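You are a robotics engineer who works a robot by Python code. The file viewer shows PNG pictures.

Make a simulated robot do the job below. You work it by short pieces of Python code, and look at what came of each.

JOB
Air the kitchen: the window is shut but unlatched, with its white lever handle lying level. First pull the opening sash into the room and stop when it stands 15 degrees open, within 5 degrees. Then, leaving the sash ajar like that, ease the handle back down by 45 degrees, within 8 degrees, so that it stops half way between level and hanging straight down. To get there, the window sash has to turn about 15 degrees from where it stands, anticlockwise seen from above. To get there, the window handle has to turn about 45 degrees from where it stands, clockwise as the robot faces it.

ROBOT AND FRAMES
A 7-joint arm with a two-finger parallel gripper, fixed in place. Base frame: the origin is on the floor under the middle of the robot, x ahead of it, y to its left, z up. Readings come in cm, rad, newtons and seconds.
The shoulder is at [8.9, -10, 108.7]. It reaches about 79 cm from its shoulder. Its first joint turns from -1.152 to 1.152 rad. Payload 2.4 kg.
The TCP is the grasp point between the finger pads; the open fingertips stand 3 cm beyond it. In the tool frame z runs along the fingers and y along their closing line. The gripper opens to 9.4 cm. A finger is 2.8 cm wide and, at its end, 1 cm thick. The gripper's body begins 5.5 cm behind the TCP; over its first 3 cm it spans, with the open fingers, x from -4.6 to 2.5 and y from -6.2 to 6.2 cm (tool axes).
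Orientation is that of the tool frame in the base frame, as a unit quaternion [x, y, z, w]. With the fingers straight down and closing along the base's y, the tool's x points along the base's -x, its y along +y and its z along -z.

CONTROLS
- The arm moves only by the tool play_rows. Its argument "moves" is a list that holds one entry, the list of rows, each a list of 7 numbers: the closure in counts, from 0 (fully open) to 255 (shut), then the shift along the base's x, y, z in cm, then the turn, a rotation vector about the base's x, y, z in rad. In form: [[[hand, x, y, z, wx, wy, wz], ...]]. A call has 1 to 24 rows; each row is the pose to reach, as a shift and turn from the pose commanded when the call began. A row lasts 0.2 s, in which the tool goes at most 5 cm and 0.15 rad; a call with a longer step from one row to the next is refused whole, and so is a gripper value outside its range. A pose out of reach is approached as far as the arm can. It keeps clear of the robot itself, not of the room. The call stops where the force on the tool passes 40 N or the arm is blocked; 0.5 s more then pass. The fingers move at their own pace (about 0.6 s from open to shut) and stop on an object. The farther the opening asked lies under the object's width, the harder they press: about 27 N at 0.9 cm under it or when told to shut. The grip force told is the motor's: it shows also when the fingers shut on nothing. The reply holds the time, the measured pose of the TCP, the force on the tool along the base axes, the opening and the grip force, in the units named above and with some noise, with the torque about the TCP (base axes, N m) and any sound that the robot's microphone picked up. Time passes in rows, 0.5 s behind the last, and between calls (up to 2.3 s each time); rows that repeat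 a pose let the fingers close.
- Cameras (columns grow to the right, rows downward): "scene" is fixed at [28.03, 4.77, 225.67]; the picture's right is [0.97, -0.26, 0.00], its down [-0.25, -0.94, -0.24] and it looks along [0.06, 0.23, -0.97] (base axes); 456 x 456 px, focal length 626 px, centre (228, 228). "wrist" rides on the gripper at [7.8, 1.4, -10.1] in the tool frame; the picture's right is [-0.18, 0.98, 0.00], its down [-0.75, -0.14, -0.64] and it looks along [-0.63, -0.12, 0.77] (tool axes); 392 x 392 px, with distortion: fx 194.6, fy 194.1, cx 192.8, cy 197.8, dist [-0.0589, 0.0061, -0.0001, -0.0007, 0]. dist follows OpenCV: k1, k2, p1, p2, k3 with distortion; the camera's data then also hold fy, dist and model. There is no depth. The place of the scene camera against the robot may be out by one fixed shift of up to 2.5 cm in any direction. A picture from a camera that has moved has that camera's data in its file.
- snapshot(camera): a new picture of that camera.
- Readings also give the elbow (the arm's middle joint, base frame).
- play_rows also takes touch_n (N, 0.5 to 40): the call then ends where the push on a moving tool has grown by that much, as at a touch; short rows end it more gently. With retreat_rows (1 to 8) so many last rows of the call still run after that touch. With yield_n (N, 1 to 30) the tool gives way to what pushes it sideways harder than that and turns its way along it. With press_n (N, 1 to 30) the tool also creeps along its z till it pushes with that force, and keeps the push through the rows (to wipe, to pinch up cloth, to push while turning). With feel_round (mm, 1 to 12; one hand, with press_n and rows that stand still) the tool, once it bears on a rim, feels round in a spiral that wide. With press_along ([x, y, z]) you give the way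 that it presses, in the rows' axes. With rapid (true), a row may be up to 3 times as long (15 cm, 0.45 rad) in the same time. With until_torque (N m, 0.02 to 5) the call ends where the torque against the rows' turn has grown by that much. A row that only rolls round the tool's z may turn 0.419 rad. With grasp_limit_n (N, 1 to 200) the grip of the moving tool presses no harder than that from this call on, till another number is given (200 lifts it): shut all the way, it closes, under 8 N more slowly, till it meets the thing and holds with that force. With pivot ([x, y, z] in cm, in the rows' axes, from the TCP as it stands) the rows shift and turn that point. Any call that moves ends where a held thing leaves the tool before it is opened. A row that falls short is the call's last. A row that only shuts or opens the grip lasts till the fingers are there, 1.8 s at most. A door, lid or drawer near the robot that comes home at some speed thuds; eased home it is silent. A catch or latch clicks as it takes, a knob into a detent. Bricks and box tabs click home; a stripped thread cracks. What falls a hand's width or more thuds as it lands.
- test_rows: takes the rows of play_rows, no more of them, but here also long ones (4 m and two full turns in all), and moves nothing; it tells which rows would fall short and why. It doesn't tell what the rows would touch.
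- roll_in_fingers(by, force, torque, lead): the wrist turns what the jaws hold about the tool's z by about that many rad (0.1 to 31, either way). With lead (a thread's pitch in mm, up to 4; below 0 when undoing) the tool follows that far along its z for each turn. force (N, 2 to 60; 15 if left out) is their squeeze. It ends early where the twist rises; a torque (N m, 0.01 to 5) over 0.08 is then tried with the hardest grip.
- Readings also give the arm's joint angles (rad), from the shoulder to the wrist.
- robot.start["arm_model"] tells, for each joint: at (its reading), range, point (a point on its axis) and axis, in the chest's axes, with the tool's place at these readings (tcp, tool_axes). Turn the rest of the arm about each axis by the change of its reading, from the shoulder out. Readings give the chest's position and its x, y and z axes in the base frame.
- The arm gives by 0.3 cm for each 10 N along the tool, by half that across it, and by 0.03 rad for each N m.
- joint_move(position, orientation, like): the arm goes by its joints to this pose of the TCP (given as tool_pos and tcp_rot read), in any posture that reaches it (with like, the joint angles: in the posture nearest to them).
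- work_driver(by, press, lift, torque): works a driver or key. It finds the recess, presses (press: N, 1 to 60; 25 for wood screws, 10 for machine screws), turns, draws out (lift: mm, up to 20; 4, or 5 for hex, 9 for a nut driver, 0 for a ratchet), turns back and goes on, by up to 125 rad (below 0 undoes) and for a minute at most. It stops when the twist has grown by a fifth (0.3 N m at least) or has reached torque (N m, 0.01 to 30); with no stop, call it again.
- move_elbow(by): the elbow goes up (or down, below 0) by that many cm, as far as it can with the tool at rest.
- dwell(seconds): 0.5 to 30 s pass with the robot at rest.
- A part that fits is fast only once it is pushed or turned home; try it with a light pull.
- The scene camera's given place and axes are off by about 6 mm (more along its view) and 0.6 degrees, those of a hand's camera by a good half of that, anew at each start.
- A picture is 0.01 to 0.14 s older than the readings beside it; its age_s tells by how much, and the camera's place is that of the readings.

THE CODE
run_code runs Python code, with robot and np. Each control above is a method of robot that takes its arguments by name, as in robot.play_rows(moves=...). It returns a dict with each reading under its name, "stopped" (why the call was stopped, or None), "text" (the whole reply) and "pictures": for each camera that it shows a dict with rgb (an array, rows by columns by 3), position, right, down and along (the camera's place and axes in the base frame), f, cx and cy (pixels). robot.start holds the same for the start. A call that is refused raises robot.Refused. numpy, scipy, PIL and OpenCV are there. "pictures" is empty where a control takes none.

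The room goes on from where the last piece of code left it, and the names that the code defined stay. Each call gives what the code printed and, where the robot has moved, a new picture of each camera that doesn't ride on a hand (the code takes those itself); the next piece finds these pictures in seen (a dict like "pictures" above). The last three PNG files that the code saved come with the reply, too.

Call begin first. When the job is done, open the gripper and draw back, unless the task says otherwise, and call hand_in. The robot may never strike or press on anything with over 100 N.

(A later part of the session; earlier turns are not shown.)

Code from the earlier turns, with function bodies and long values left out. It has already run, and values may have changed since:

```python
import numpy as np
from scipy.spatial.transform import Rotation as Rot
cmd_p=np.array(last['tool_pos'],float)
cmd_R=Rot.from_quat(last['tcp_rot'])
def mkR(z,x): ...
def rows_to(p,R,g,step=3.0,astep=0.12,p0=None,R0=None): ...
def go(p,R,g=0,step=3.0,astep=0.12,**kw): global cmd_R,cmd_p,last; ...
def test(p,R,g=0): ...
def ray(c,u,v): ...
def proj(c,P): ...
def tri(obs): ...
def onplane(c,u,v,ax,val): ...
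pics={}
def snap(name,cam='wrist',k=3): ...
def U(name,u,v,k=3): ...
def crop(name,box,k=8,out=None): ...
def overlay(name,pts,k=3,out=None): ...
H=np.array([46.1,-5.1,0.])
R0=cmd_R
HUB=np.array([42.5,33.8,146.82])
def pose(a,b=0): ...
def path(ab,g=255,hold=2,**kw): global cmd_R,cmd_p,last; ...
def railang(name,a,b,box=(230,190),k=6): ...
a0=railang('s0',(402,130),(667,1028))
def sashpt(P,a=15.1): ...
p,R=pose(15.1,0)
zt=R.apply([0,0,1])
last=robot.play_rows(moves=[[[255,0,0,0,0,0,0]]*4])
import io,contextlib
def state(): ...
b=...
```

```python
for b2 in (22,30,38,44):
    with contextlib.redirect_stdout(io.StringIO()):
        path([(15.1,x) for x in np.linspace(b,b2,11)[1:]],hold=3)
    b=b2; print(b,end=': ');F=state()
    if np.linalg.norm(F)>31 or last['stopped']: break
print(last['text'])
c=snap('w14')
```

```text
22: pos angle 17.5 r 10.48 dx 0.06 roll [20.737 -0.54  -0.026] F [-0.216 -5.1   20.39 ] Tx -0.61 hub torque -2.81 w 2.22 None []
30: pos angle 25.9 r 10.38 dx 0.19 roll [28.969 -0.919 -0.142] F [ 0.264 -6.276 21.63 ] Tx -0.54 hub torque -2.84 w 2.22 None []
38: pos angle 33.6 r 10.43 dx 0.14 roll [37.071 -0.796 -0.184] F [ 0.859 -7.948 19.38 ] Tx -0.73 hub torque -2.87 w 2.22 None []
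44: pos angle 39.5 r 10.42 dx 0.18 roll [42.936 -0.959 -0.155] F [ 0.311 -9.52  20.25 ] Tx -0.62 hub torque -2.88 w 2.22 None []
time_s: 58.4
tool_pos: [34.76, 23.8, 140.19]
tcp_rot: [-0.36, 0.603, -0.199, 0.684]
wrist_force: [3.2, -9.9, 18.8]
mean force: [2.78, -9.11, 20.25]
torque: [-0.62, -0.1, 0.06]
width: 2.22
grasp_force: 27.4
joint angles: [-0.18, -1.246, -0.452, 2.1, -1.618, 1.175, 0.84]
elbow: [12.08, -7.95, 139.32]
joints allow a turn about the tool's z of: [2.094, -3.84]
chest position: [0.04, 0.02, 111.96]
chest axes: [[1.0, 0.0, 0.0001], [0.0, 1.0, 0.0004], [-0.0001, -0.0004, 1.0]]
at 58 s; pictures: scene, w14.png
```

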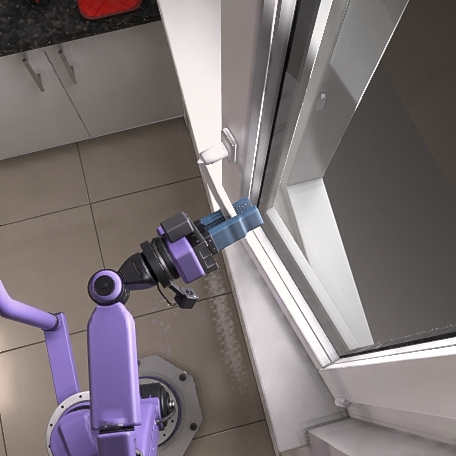

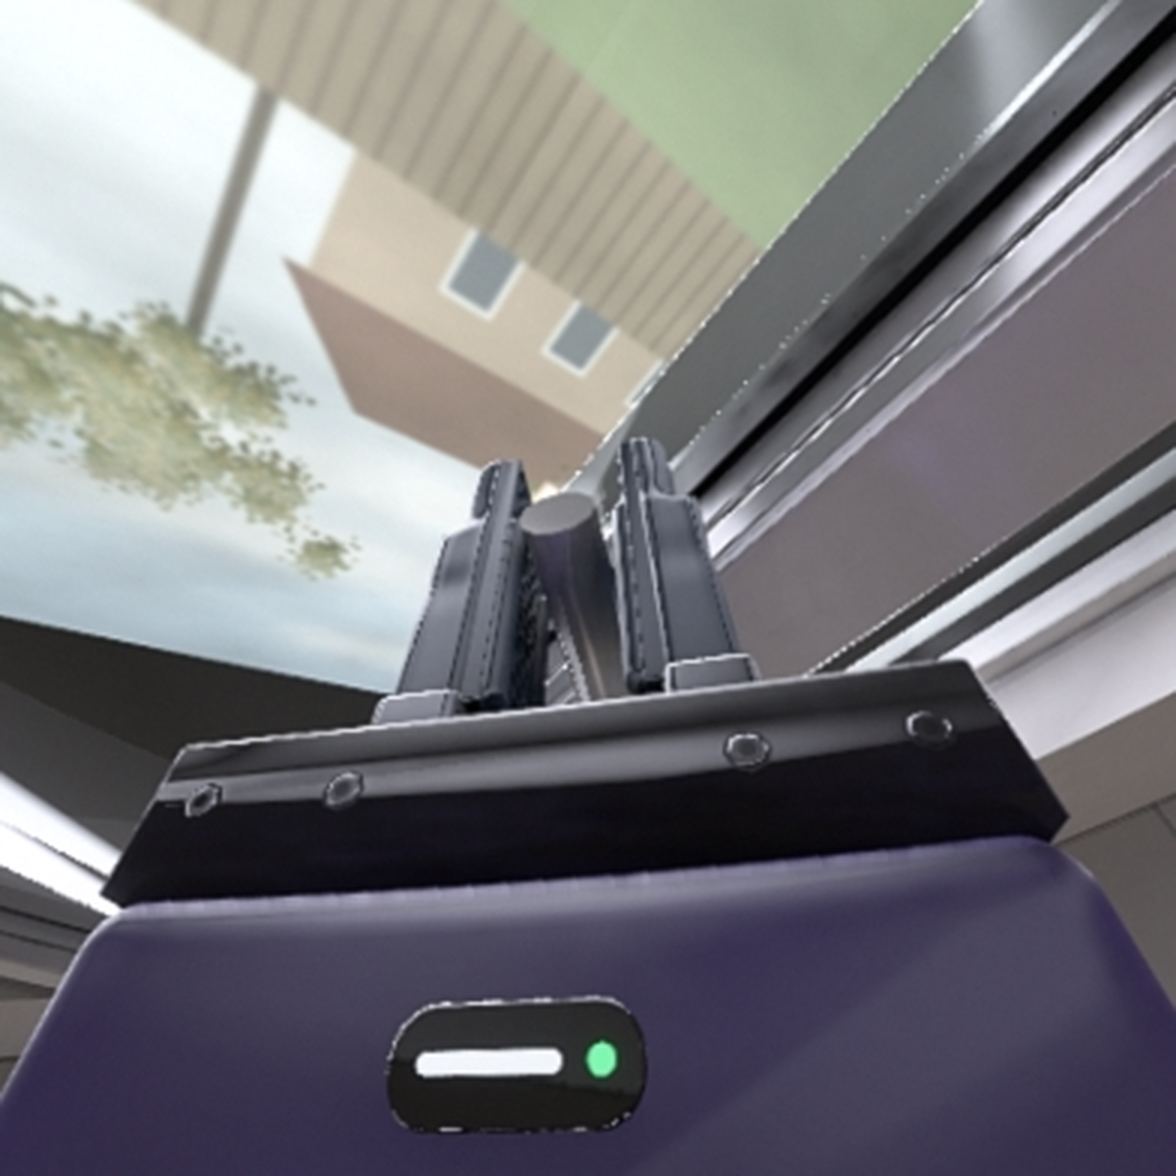

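```python
with contextlib.redirect_stdout(io.StringIO()):
    path([(15.1,x) for x in np.linspace(44,50,11)[1:]],hold=3)
state()
with contextlib.redirect_stdout(io.StringIO()):
    path([(15.1,x) for x in np.linspace(50,45.2,7)[1:]],hold=3)
state();print(last['text'])
```

```text
pos angle 45.4 r 10.26 dx 0.22 roll [48.948 -1.008 -0.314] F [  1.175 -12.767  18.47 ] Tx -0.59 hub torque -2.85 w 2.22 None []
pos angle 45.4 r 10.38 dx 0.12 roll [46.087 -0.05   0.014] F [ 1.662 -1.173  2.87 ] Tx 0.34 hub torque 0.04 w 2.12 None []
time_s: 63.0
tool_pos: [34.51, 24.51, 139.43]
tcp_rot: [-0.348, 0.615, -0.176, 0.685]
wrist_force: [2.6, -0.8, 2.1]
mean force: [1.91, -0.7, 2.87]
torque: [0.33, 0.07, 0.09]
width: 2.12
grasp_force: 26.9
joint angles: [-0.138, -1.314, -0.419, 2.098, -1.614, 1.192, 0.92]
elbow: [12.44, -7.43, 139.82]
joints allow a turn about the tool's z of: [2.094, -3.84]
chest position: [0.05, 0.05, 111.96]
chest axes: [[1.0, 0.0, 0.0], [0.0, 1.0, 0.0001], [0.0, -0.0001, 1.0]]
at 63 s; pictures: scene
```

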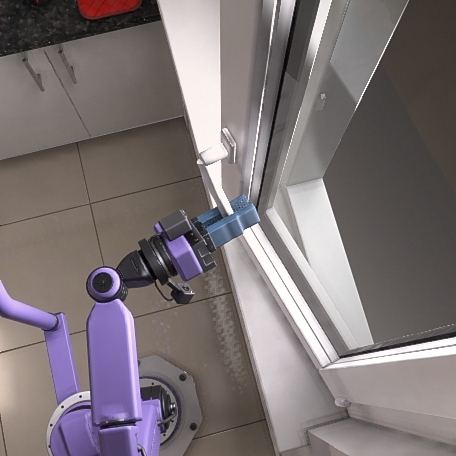

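```python
last=robot.play_rows(moves=[[[100,0,0,0,0,0,0]]*3]);print(last['text'])
p,R=cmd_p.copy(),cmd_R; zt=R.apply([0,0,1])
go(p-zt*7,R,g=100,step=1.2)
go(p-zt*7+[0,0,0],R,g=0)
c=snap('w15')
def hpt(P,b,a=15.1): return sashpt(HUB+Rot.from_rotvec([np.radians(b),0,0]).apply(np.array(P,float)-HUB),a)
overlay('w15',[hpt([42.07,21.47,146.65],x) for x in (37,45,53)]+list(sashpt([[41.85,33.85,146.7],[46.25,33.8,143.17],[46.3,33.8,150.4]])))
snap('s2','scene');crop('s2',(230,190,380,380),6)
```

```text
time_s: 64.2
tool_pos: [34.46, 24.46, 139.28]
tcp_rot: [-0.354, 0.613, -0.183, 0.683]
wrist_force: [0.4, 0.7, 0.0]
mean force: [0.62, -0.16, 0.87]
torque: [-0.01, 0.01, -0.01]
width: 5.71
grasp_force: 0.1
joint angles: [-0.136, -1.316, -0.417, 2.101, -1.614, 1.192, 0.904]
elbow: [12.44, -7.43, 139.82]
joints allow a turn about the tool's z of: [2.094, -3.84]
chest position: [0.05, 0.06, 111.96]
chest axes: [[1.0, 0.0, 0.0], [0.0, 1.0, 0.0], [0.0, 0.0, 1.0]]
time_s: 65.9
tool_pos: [27.66, 22.64, 139.38]
tcp_rot: [-0.354, 0.613, -0.183, 0.683]
wrist_force: [0.1, 0.3, -0.1]
torque: [0.0, 0.03, 0.0]
width: 5.71
grasp_force: 0.1
joint angles: [-0.344, -1.531, -0.565, 2.185, -1.567, 1.611, 0.831]
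elbow: [16.58, -8.41, 137.86]
joints allow a turn about the tool's z of: [2.269, -3.84]
chest position: [0.05, 0.06, 111.96]
chest axes: [[1.0, 0.0, 0.0], [0.0, 1.0, 0.0], [0.0, 0.0, 1.0]]
time_s: 66.6
tool_pos: [27.66, 22.64, 139.38]
tcp_rot: [-0.354, 0.613, -0.183, 0.683]
wrist_force: [0.0, 0.2, -0.4]
mean force: [-0.22, -0.11, 0.39]
torque: [0.05, -0.05, -0.01]
width: 9.38
grasp_force: 0.0
joint angles: [-0.344, -1.531, -0.565, 2.185, -1.567, 1.611, 0.831]
elbow: [16.58, -8.41, 137.86]
joints allow a turn about the tool's z of: [2.269, -3.84]
chest position: [0.05, 0.06, 111.96]
chest axes: [[1.0, 0.0, 0.0], [0.0, 1.0, 0.0], [0.0, 0.0, 1.0]]
at 67 s; pictures: scene, w15.png, s2.png, s2c.png
```

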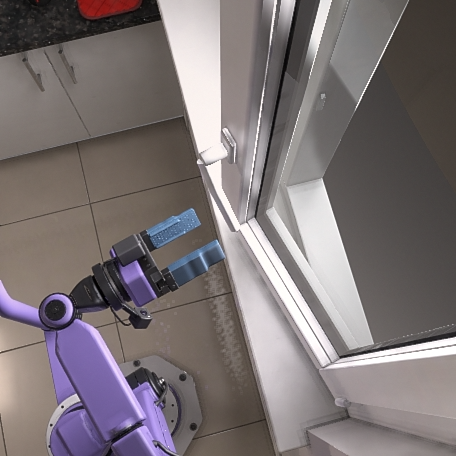

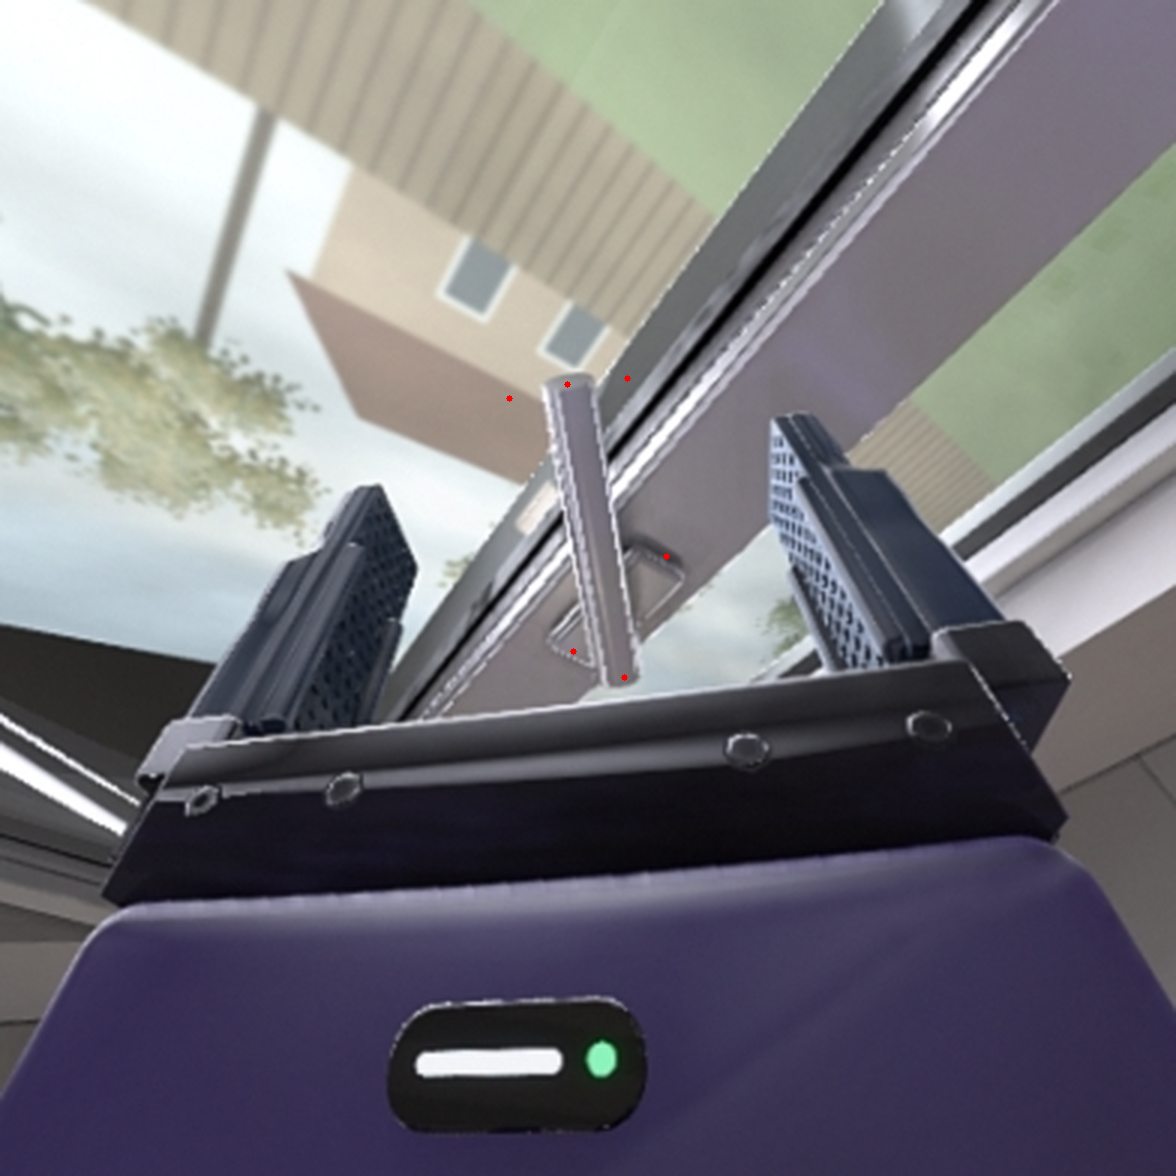

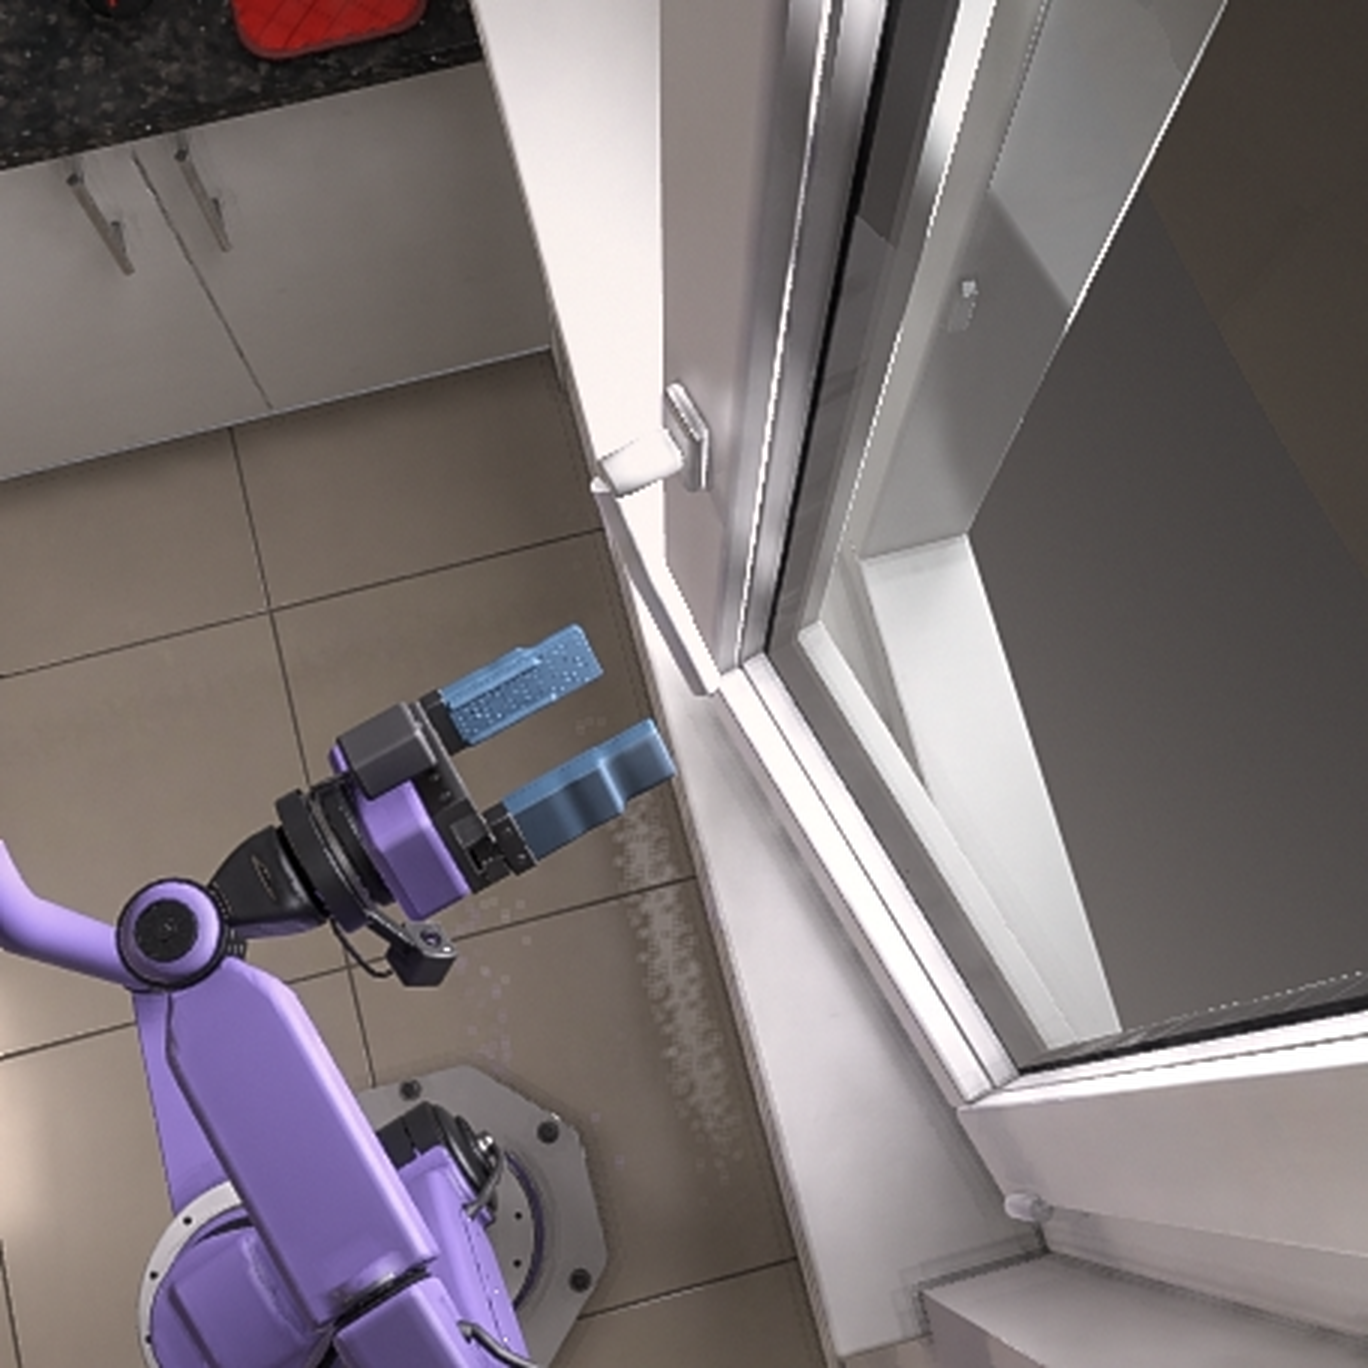

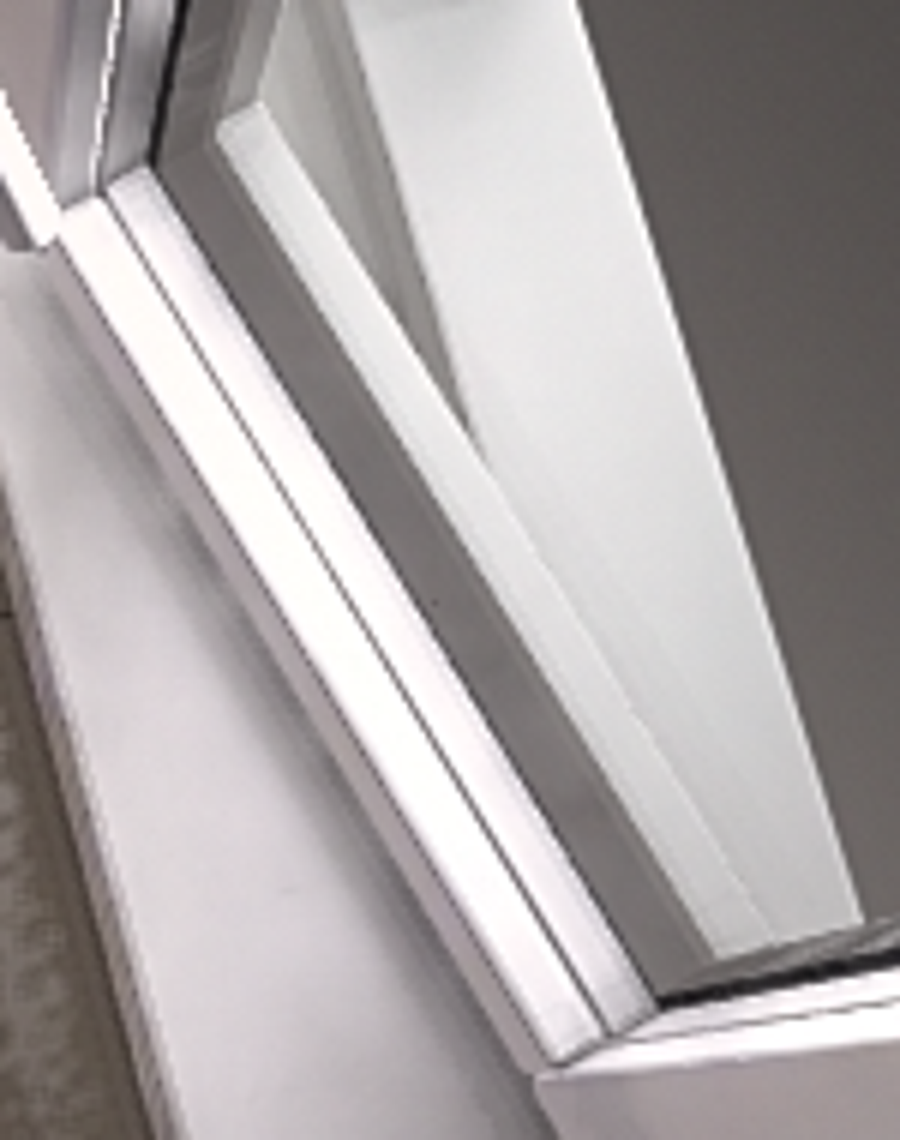

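```python
print('sash',railang('s2',(106,195),(608,1033))-a0)
Rf=Rot.from_rotvec(Rot.from_rotvec([0,0,np.radians(15)]).apply([0,np.radians(25),0]))*cmd_R
pf=np.array([26,15,133.])
test(pf,Rf)
go(pf,Rf,g=0,step=1.5,astep=0.06)
print(robot.dwell(seconds=5)['text'])
snap('w16')
overlay('w16',[hpt([42.07,21.47,146.65],x,15.3) for x in (37,45,53)]+list(sashpt([[41.85,33.85,146.7]],15.3)))
snap('s3','scene')
print(np.abs(pics['s3']['rgb'][100:360,235:400].astype(float)-pics['s2']['rgb'][100:360,235:400]).mean())
```

```text
sash 15.317914856263325
every row is in reach
time_s: 68.6
tool_pos: [25.92, 15.11, 132.91]
tcp_rot: [-0.423, 0.729, -0.137, 0.521]
wrist_force: [0.4, -0.6, -0.6]
torque: [0.01, 0.02, -0.02]
width: 9.38
grasp_force: 0.1
joint angles: [-0.281, -1.857, -0.77, 2.194, -1.161, 1.902, 0.778]
elbow: [22.65, -11.73, 134.78]
joints allow a turn about the tool's z of: [2.269, -3.665]
chest position: [0.05, 0.06, 111.96]
chest axes: [[1.0, 0.0, 0.0], [0.0, 1.0, 0.0], [0.0, 0.0, 1.0]]
time_s: 73.6
tool_pos: [25.89, 15.09, 132.93]
tcp_rot: [-0.423, 0.729, -0.138, 0.521]
wrist_force: [0.9, -0.6, -0.5]
mean force: [-0.02, -0.02, 0.01]
torque: [0.01, 0.02, 0.0]
width: 9.38
grasp_force: 0.1
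joint angles: [-0.281, -1.862, -0.77, 2.194, -1.161, 1.908, 0.78]
elbow: [22.85, -11.48, 135.01]
chest position: [0.05, 0.06, 111.96]
chest axes: [[1.0, 0.0, 0.0], [0.0, 1.0, 0.0], [0.0, 0.0, 1.0]]
1.0835275835275835
at 74 s; pictures: scene, w16.png, s3.png
```

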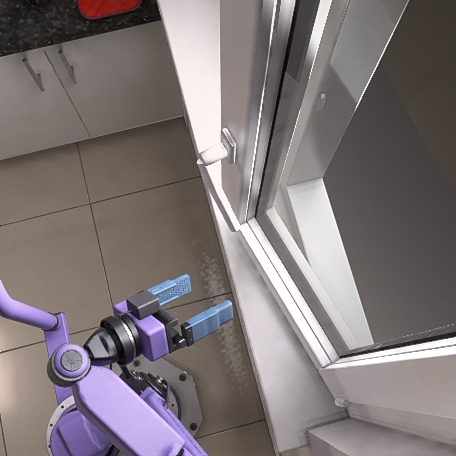

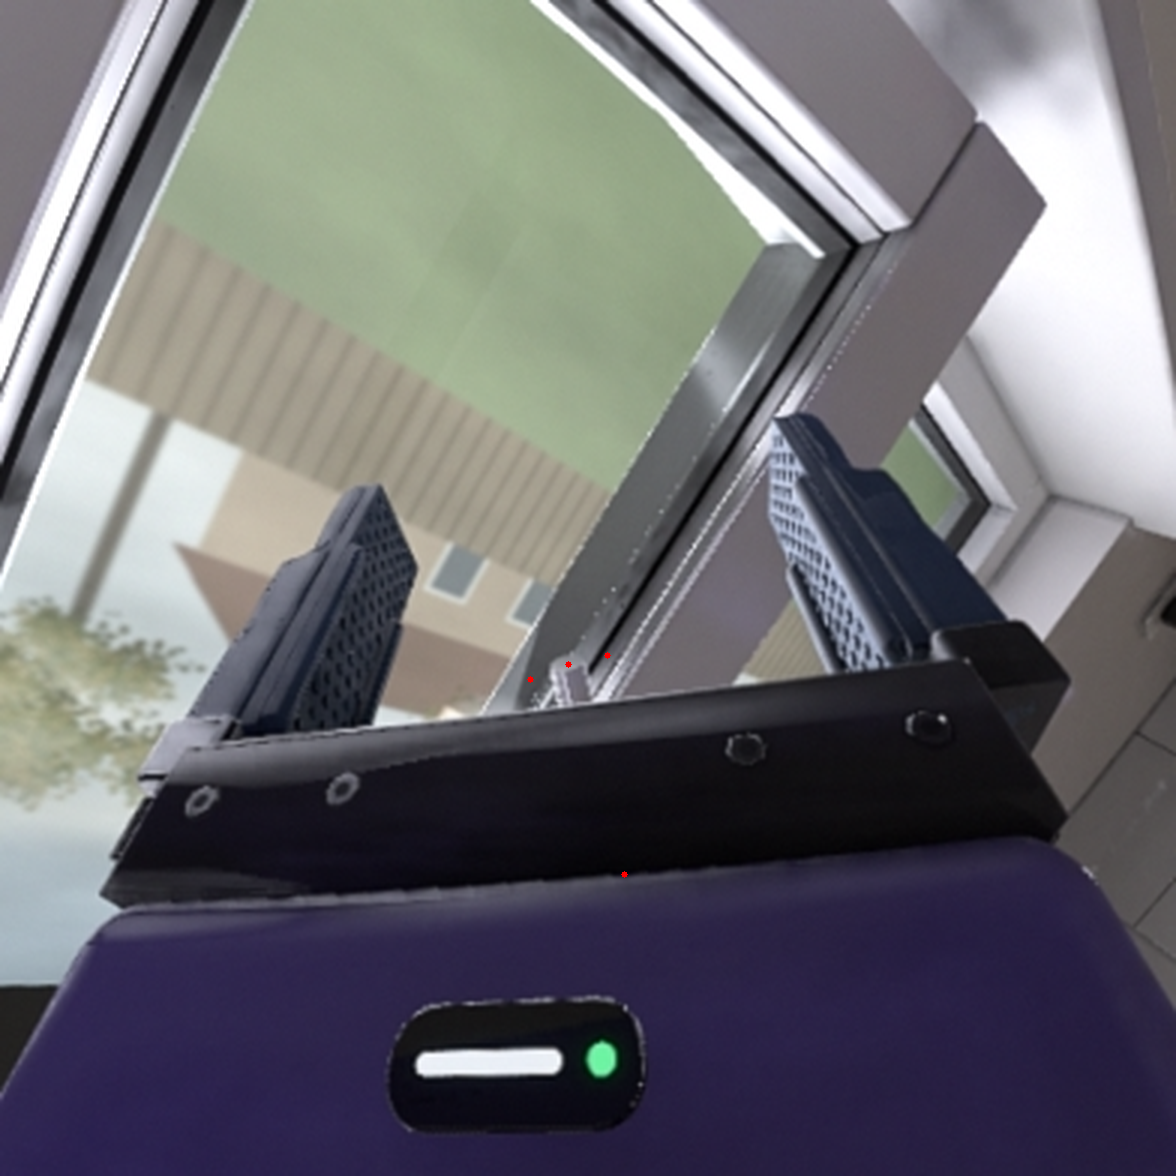

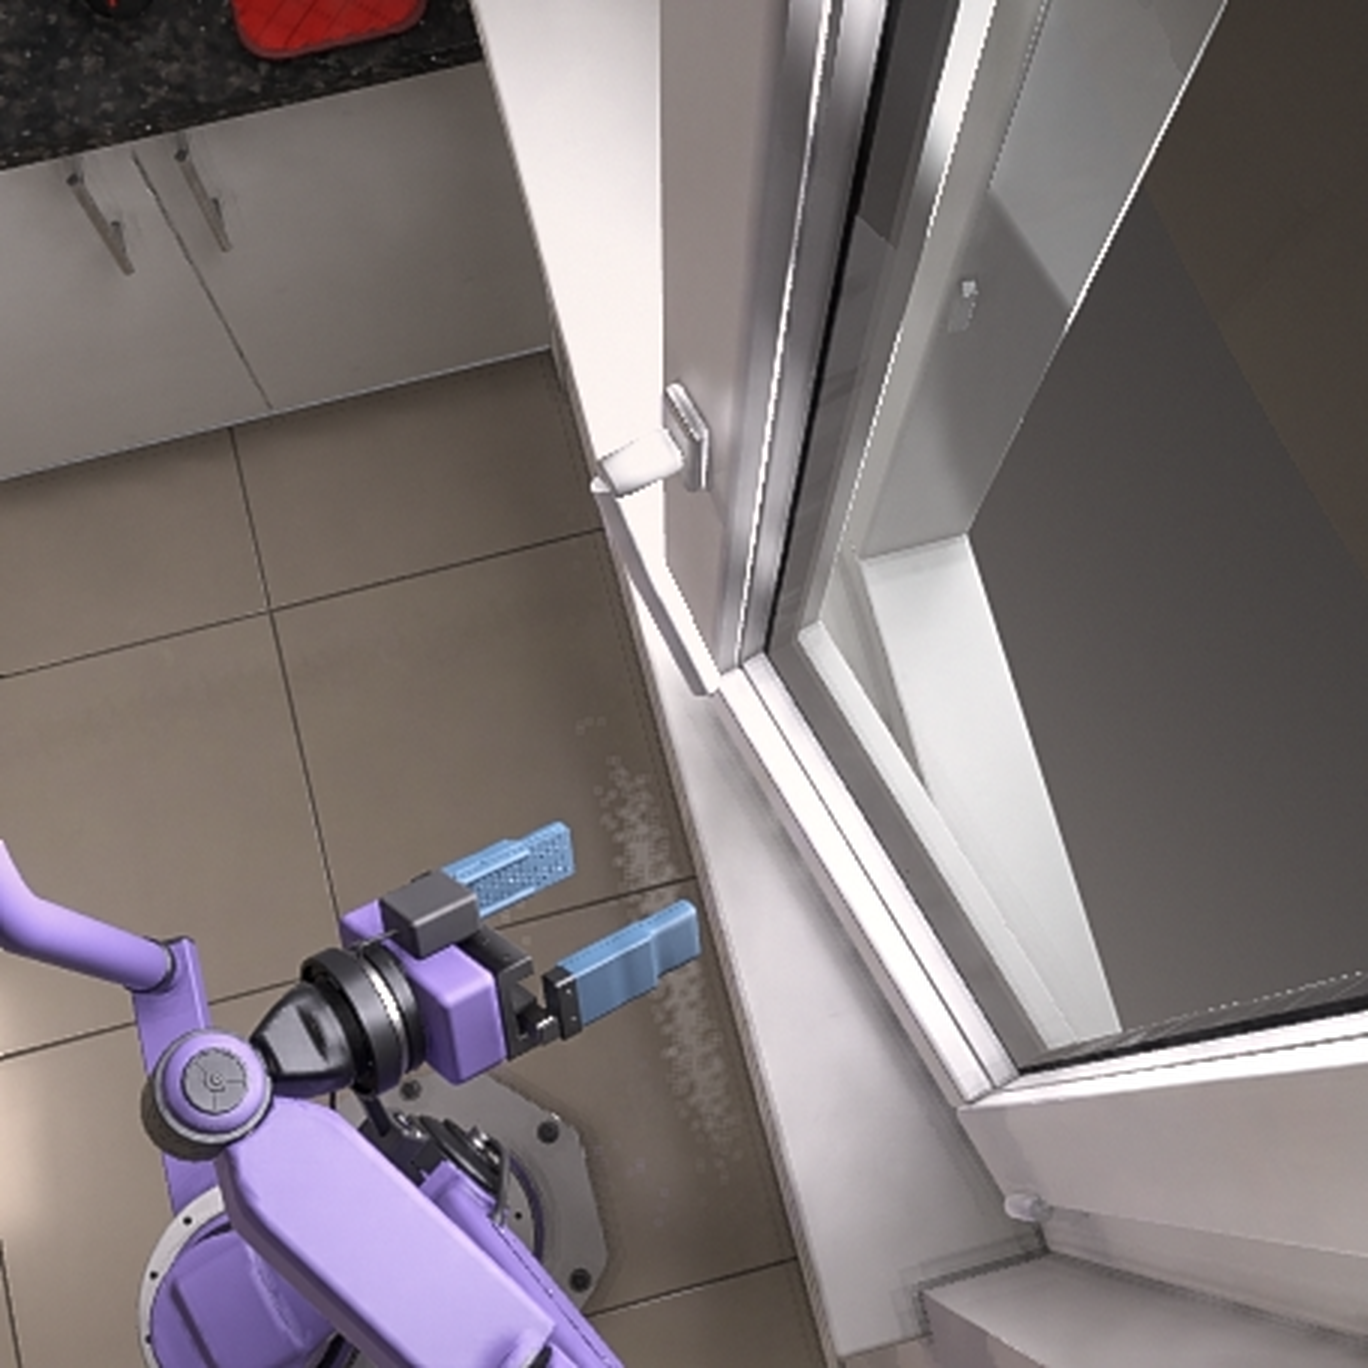

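Request:
hand_in()

```text
Handed in.
```

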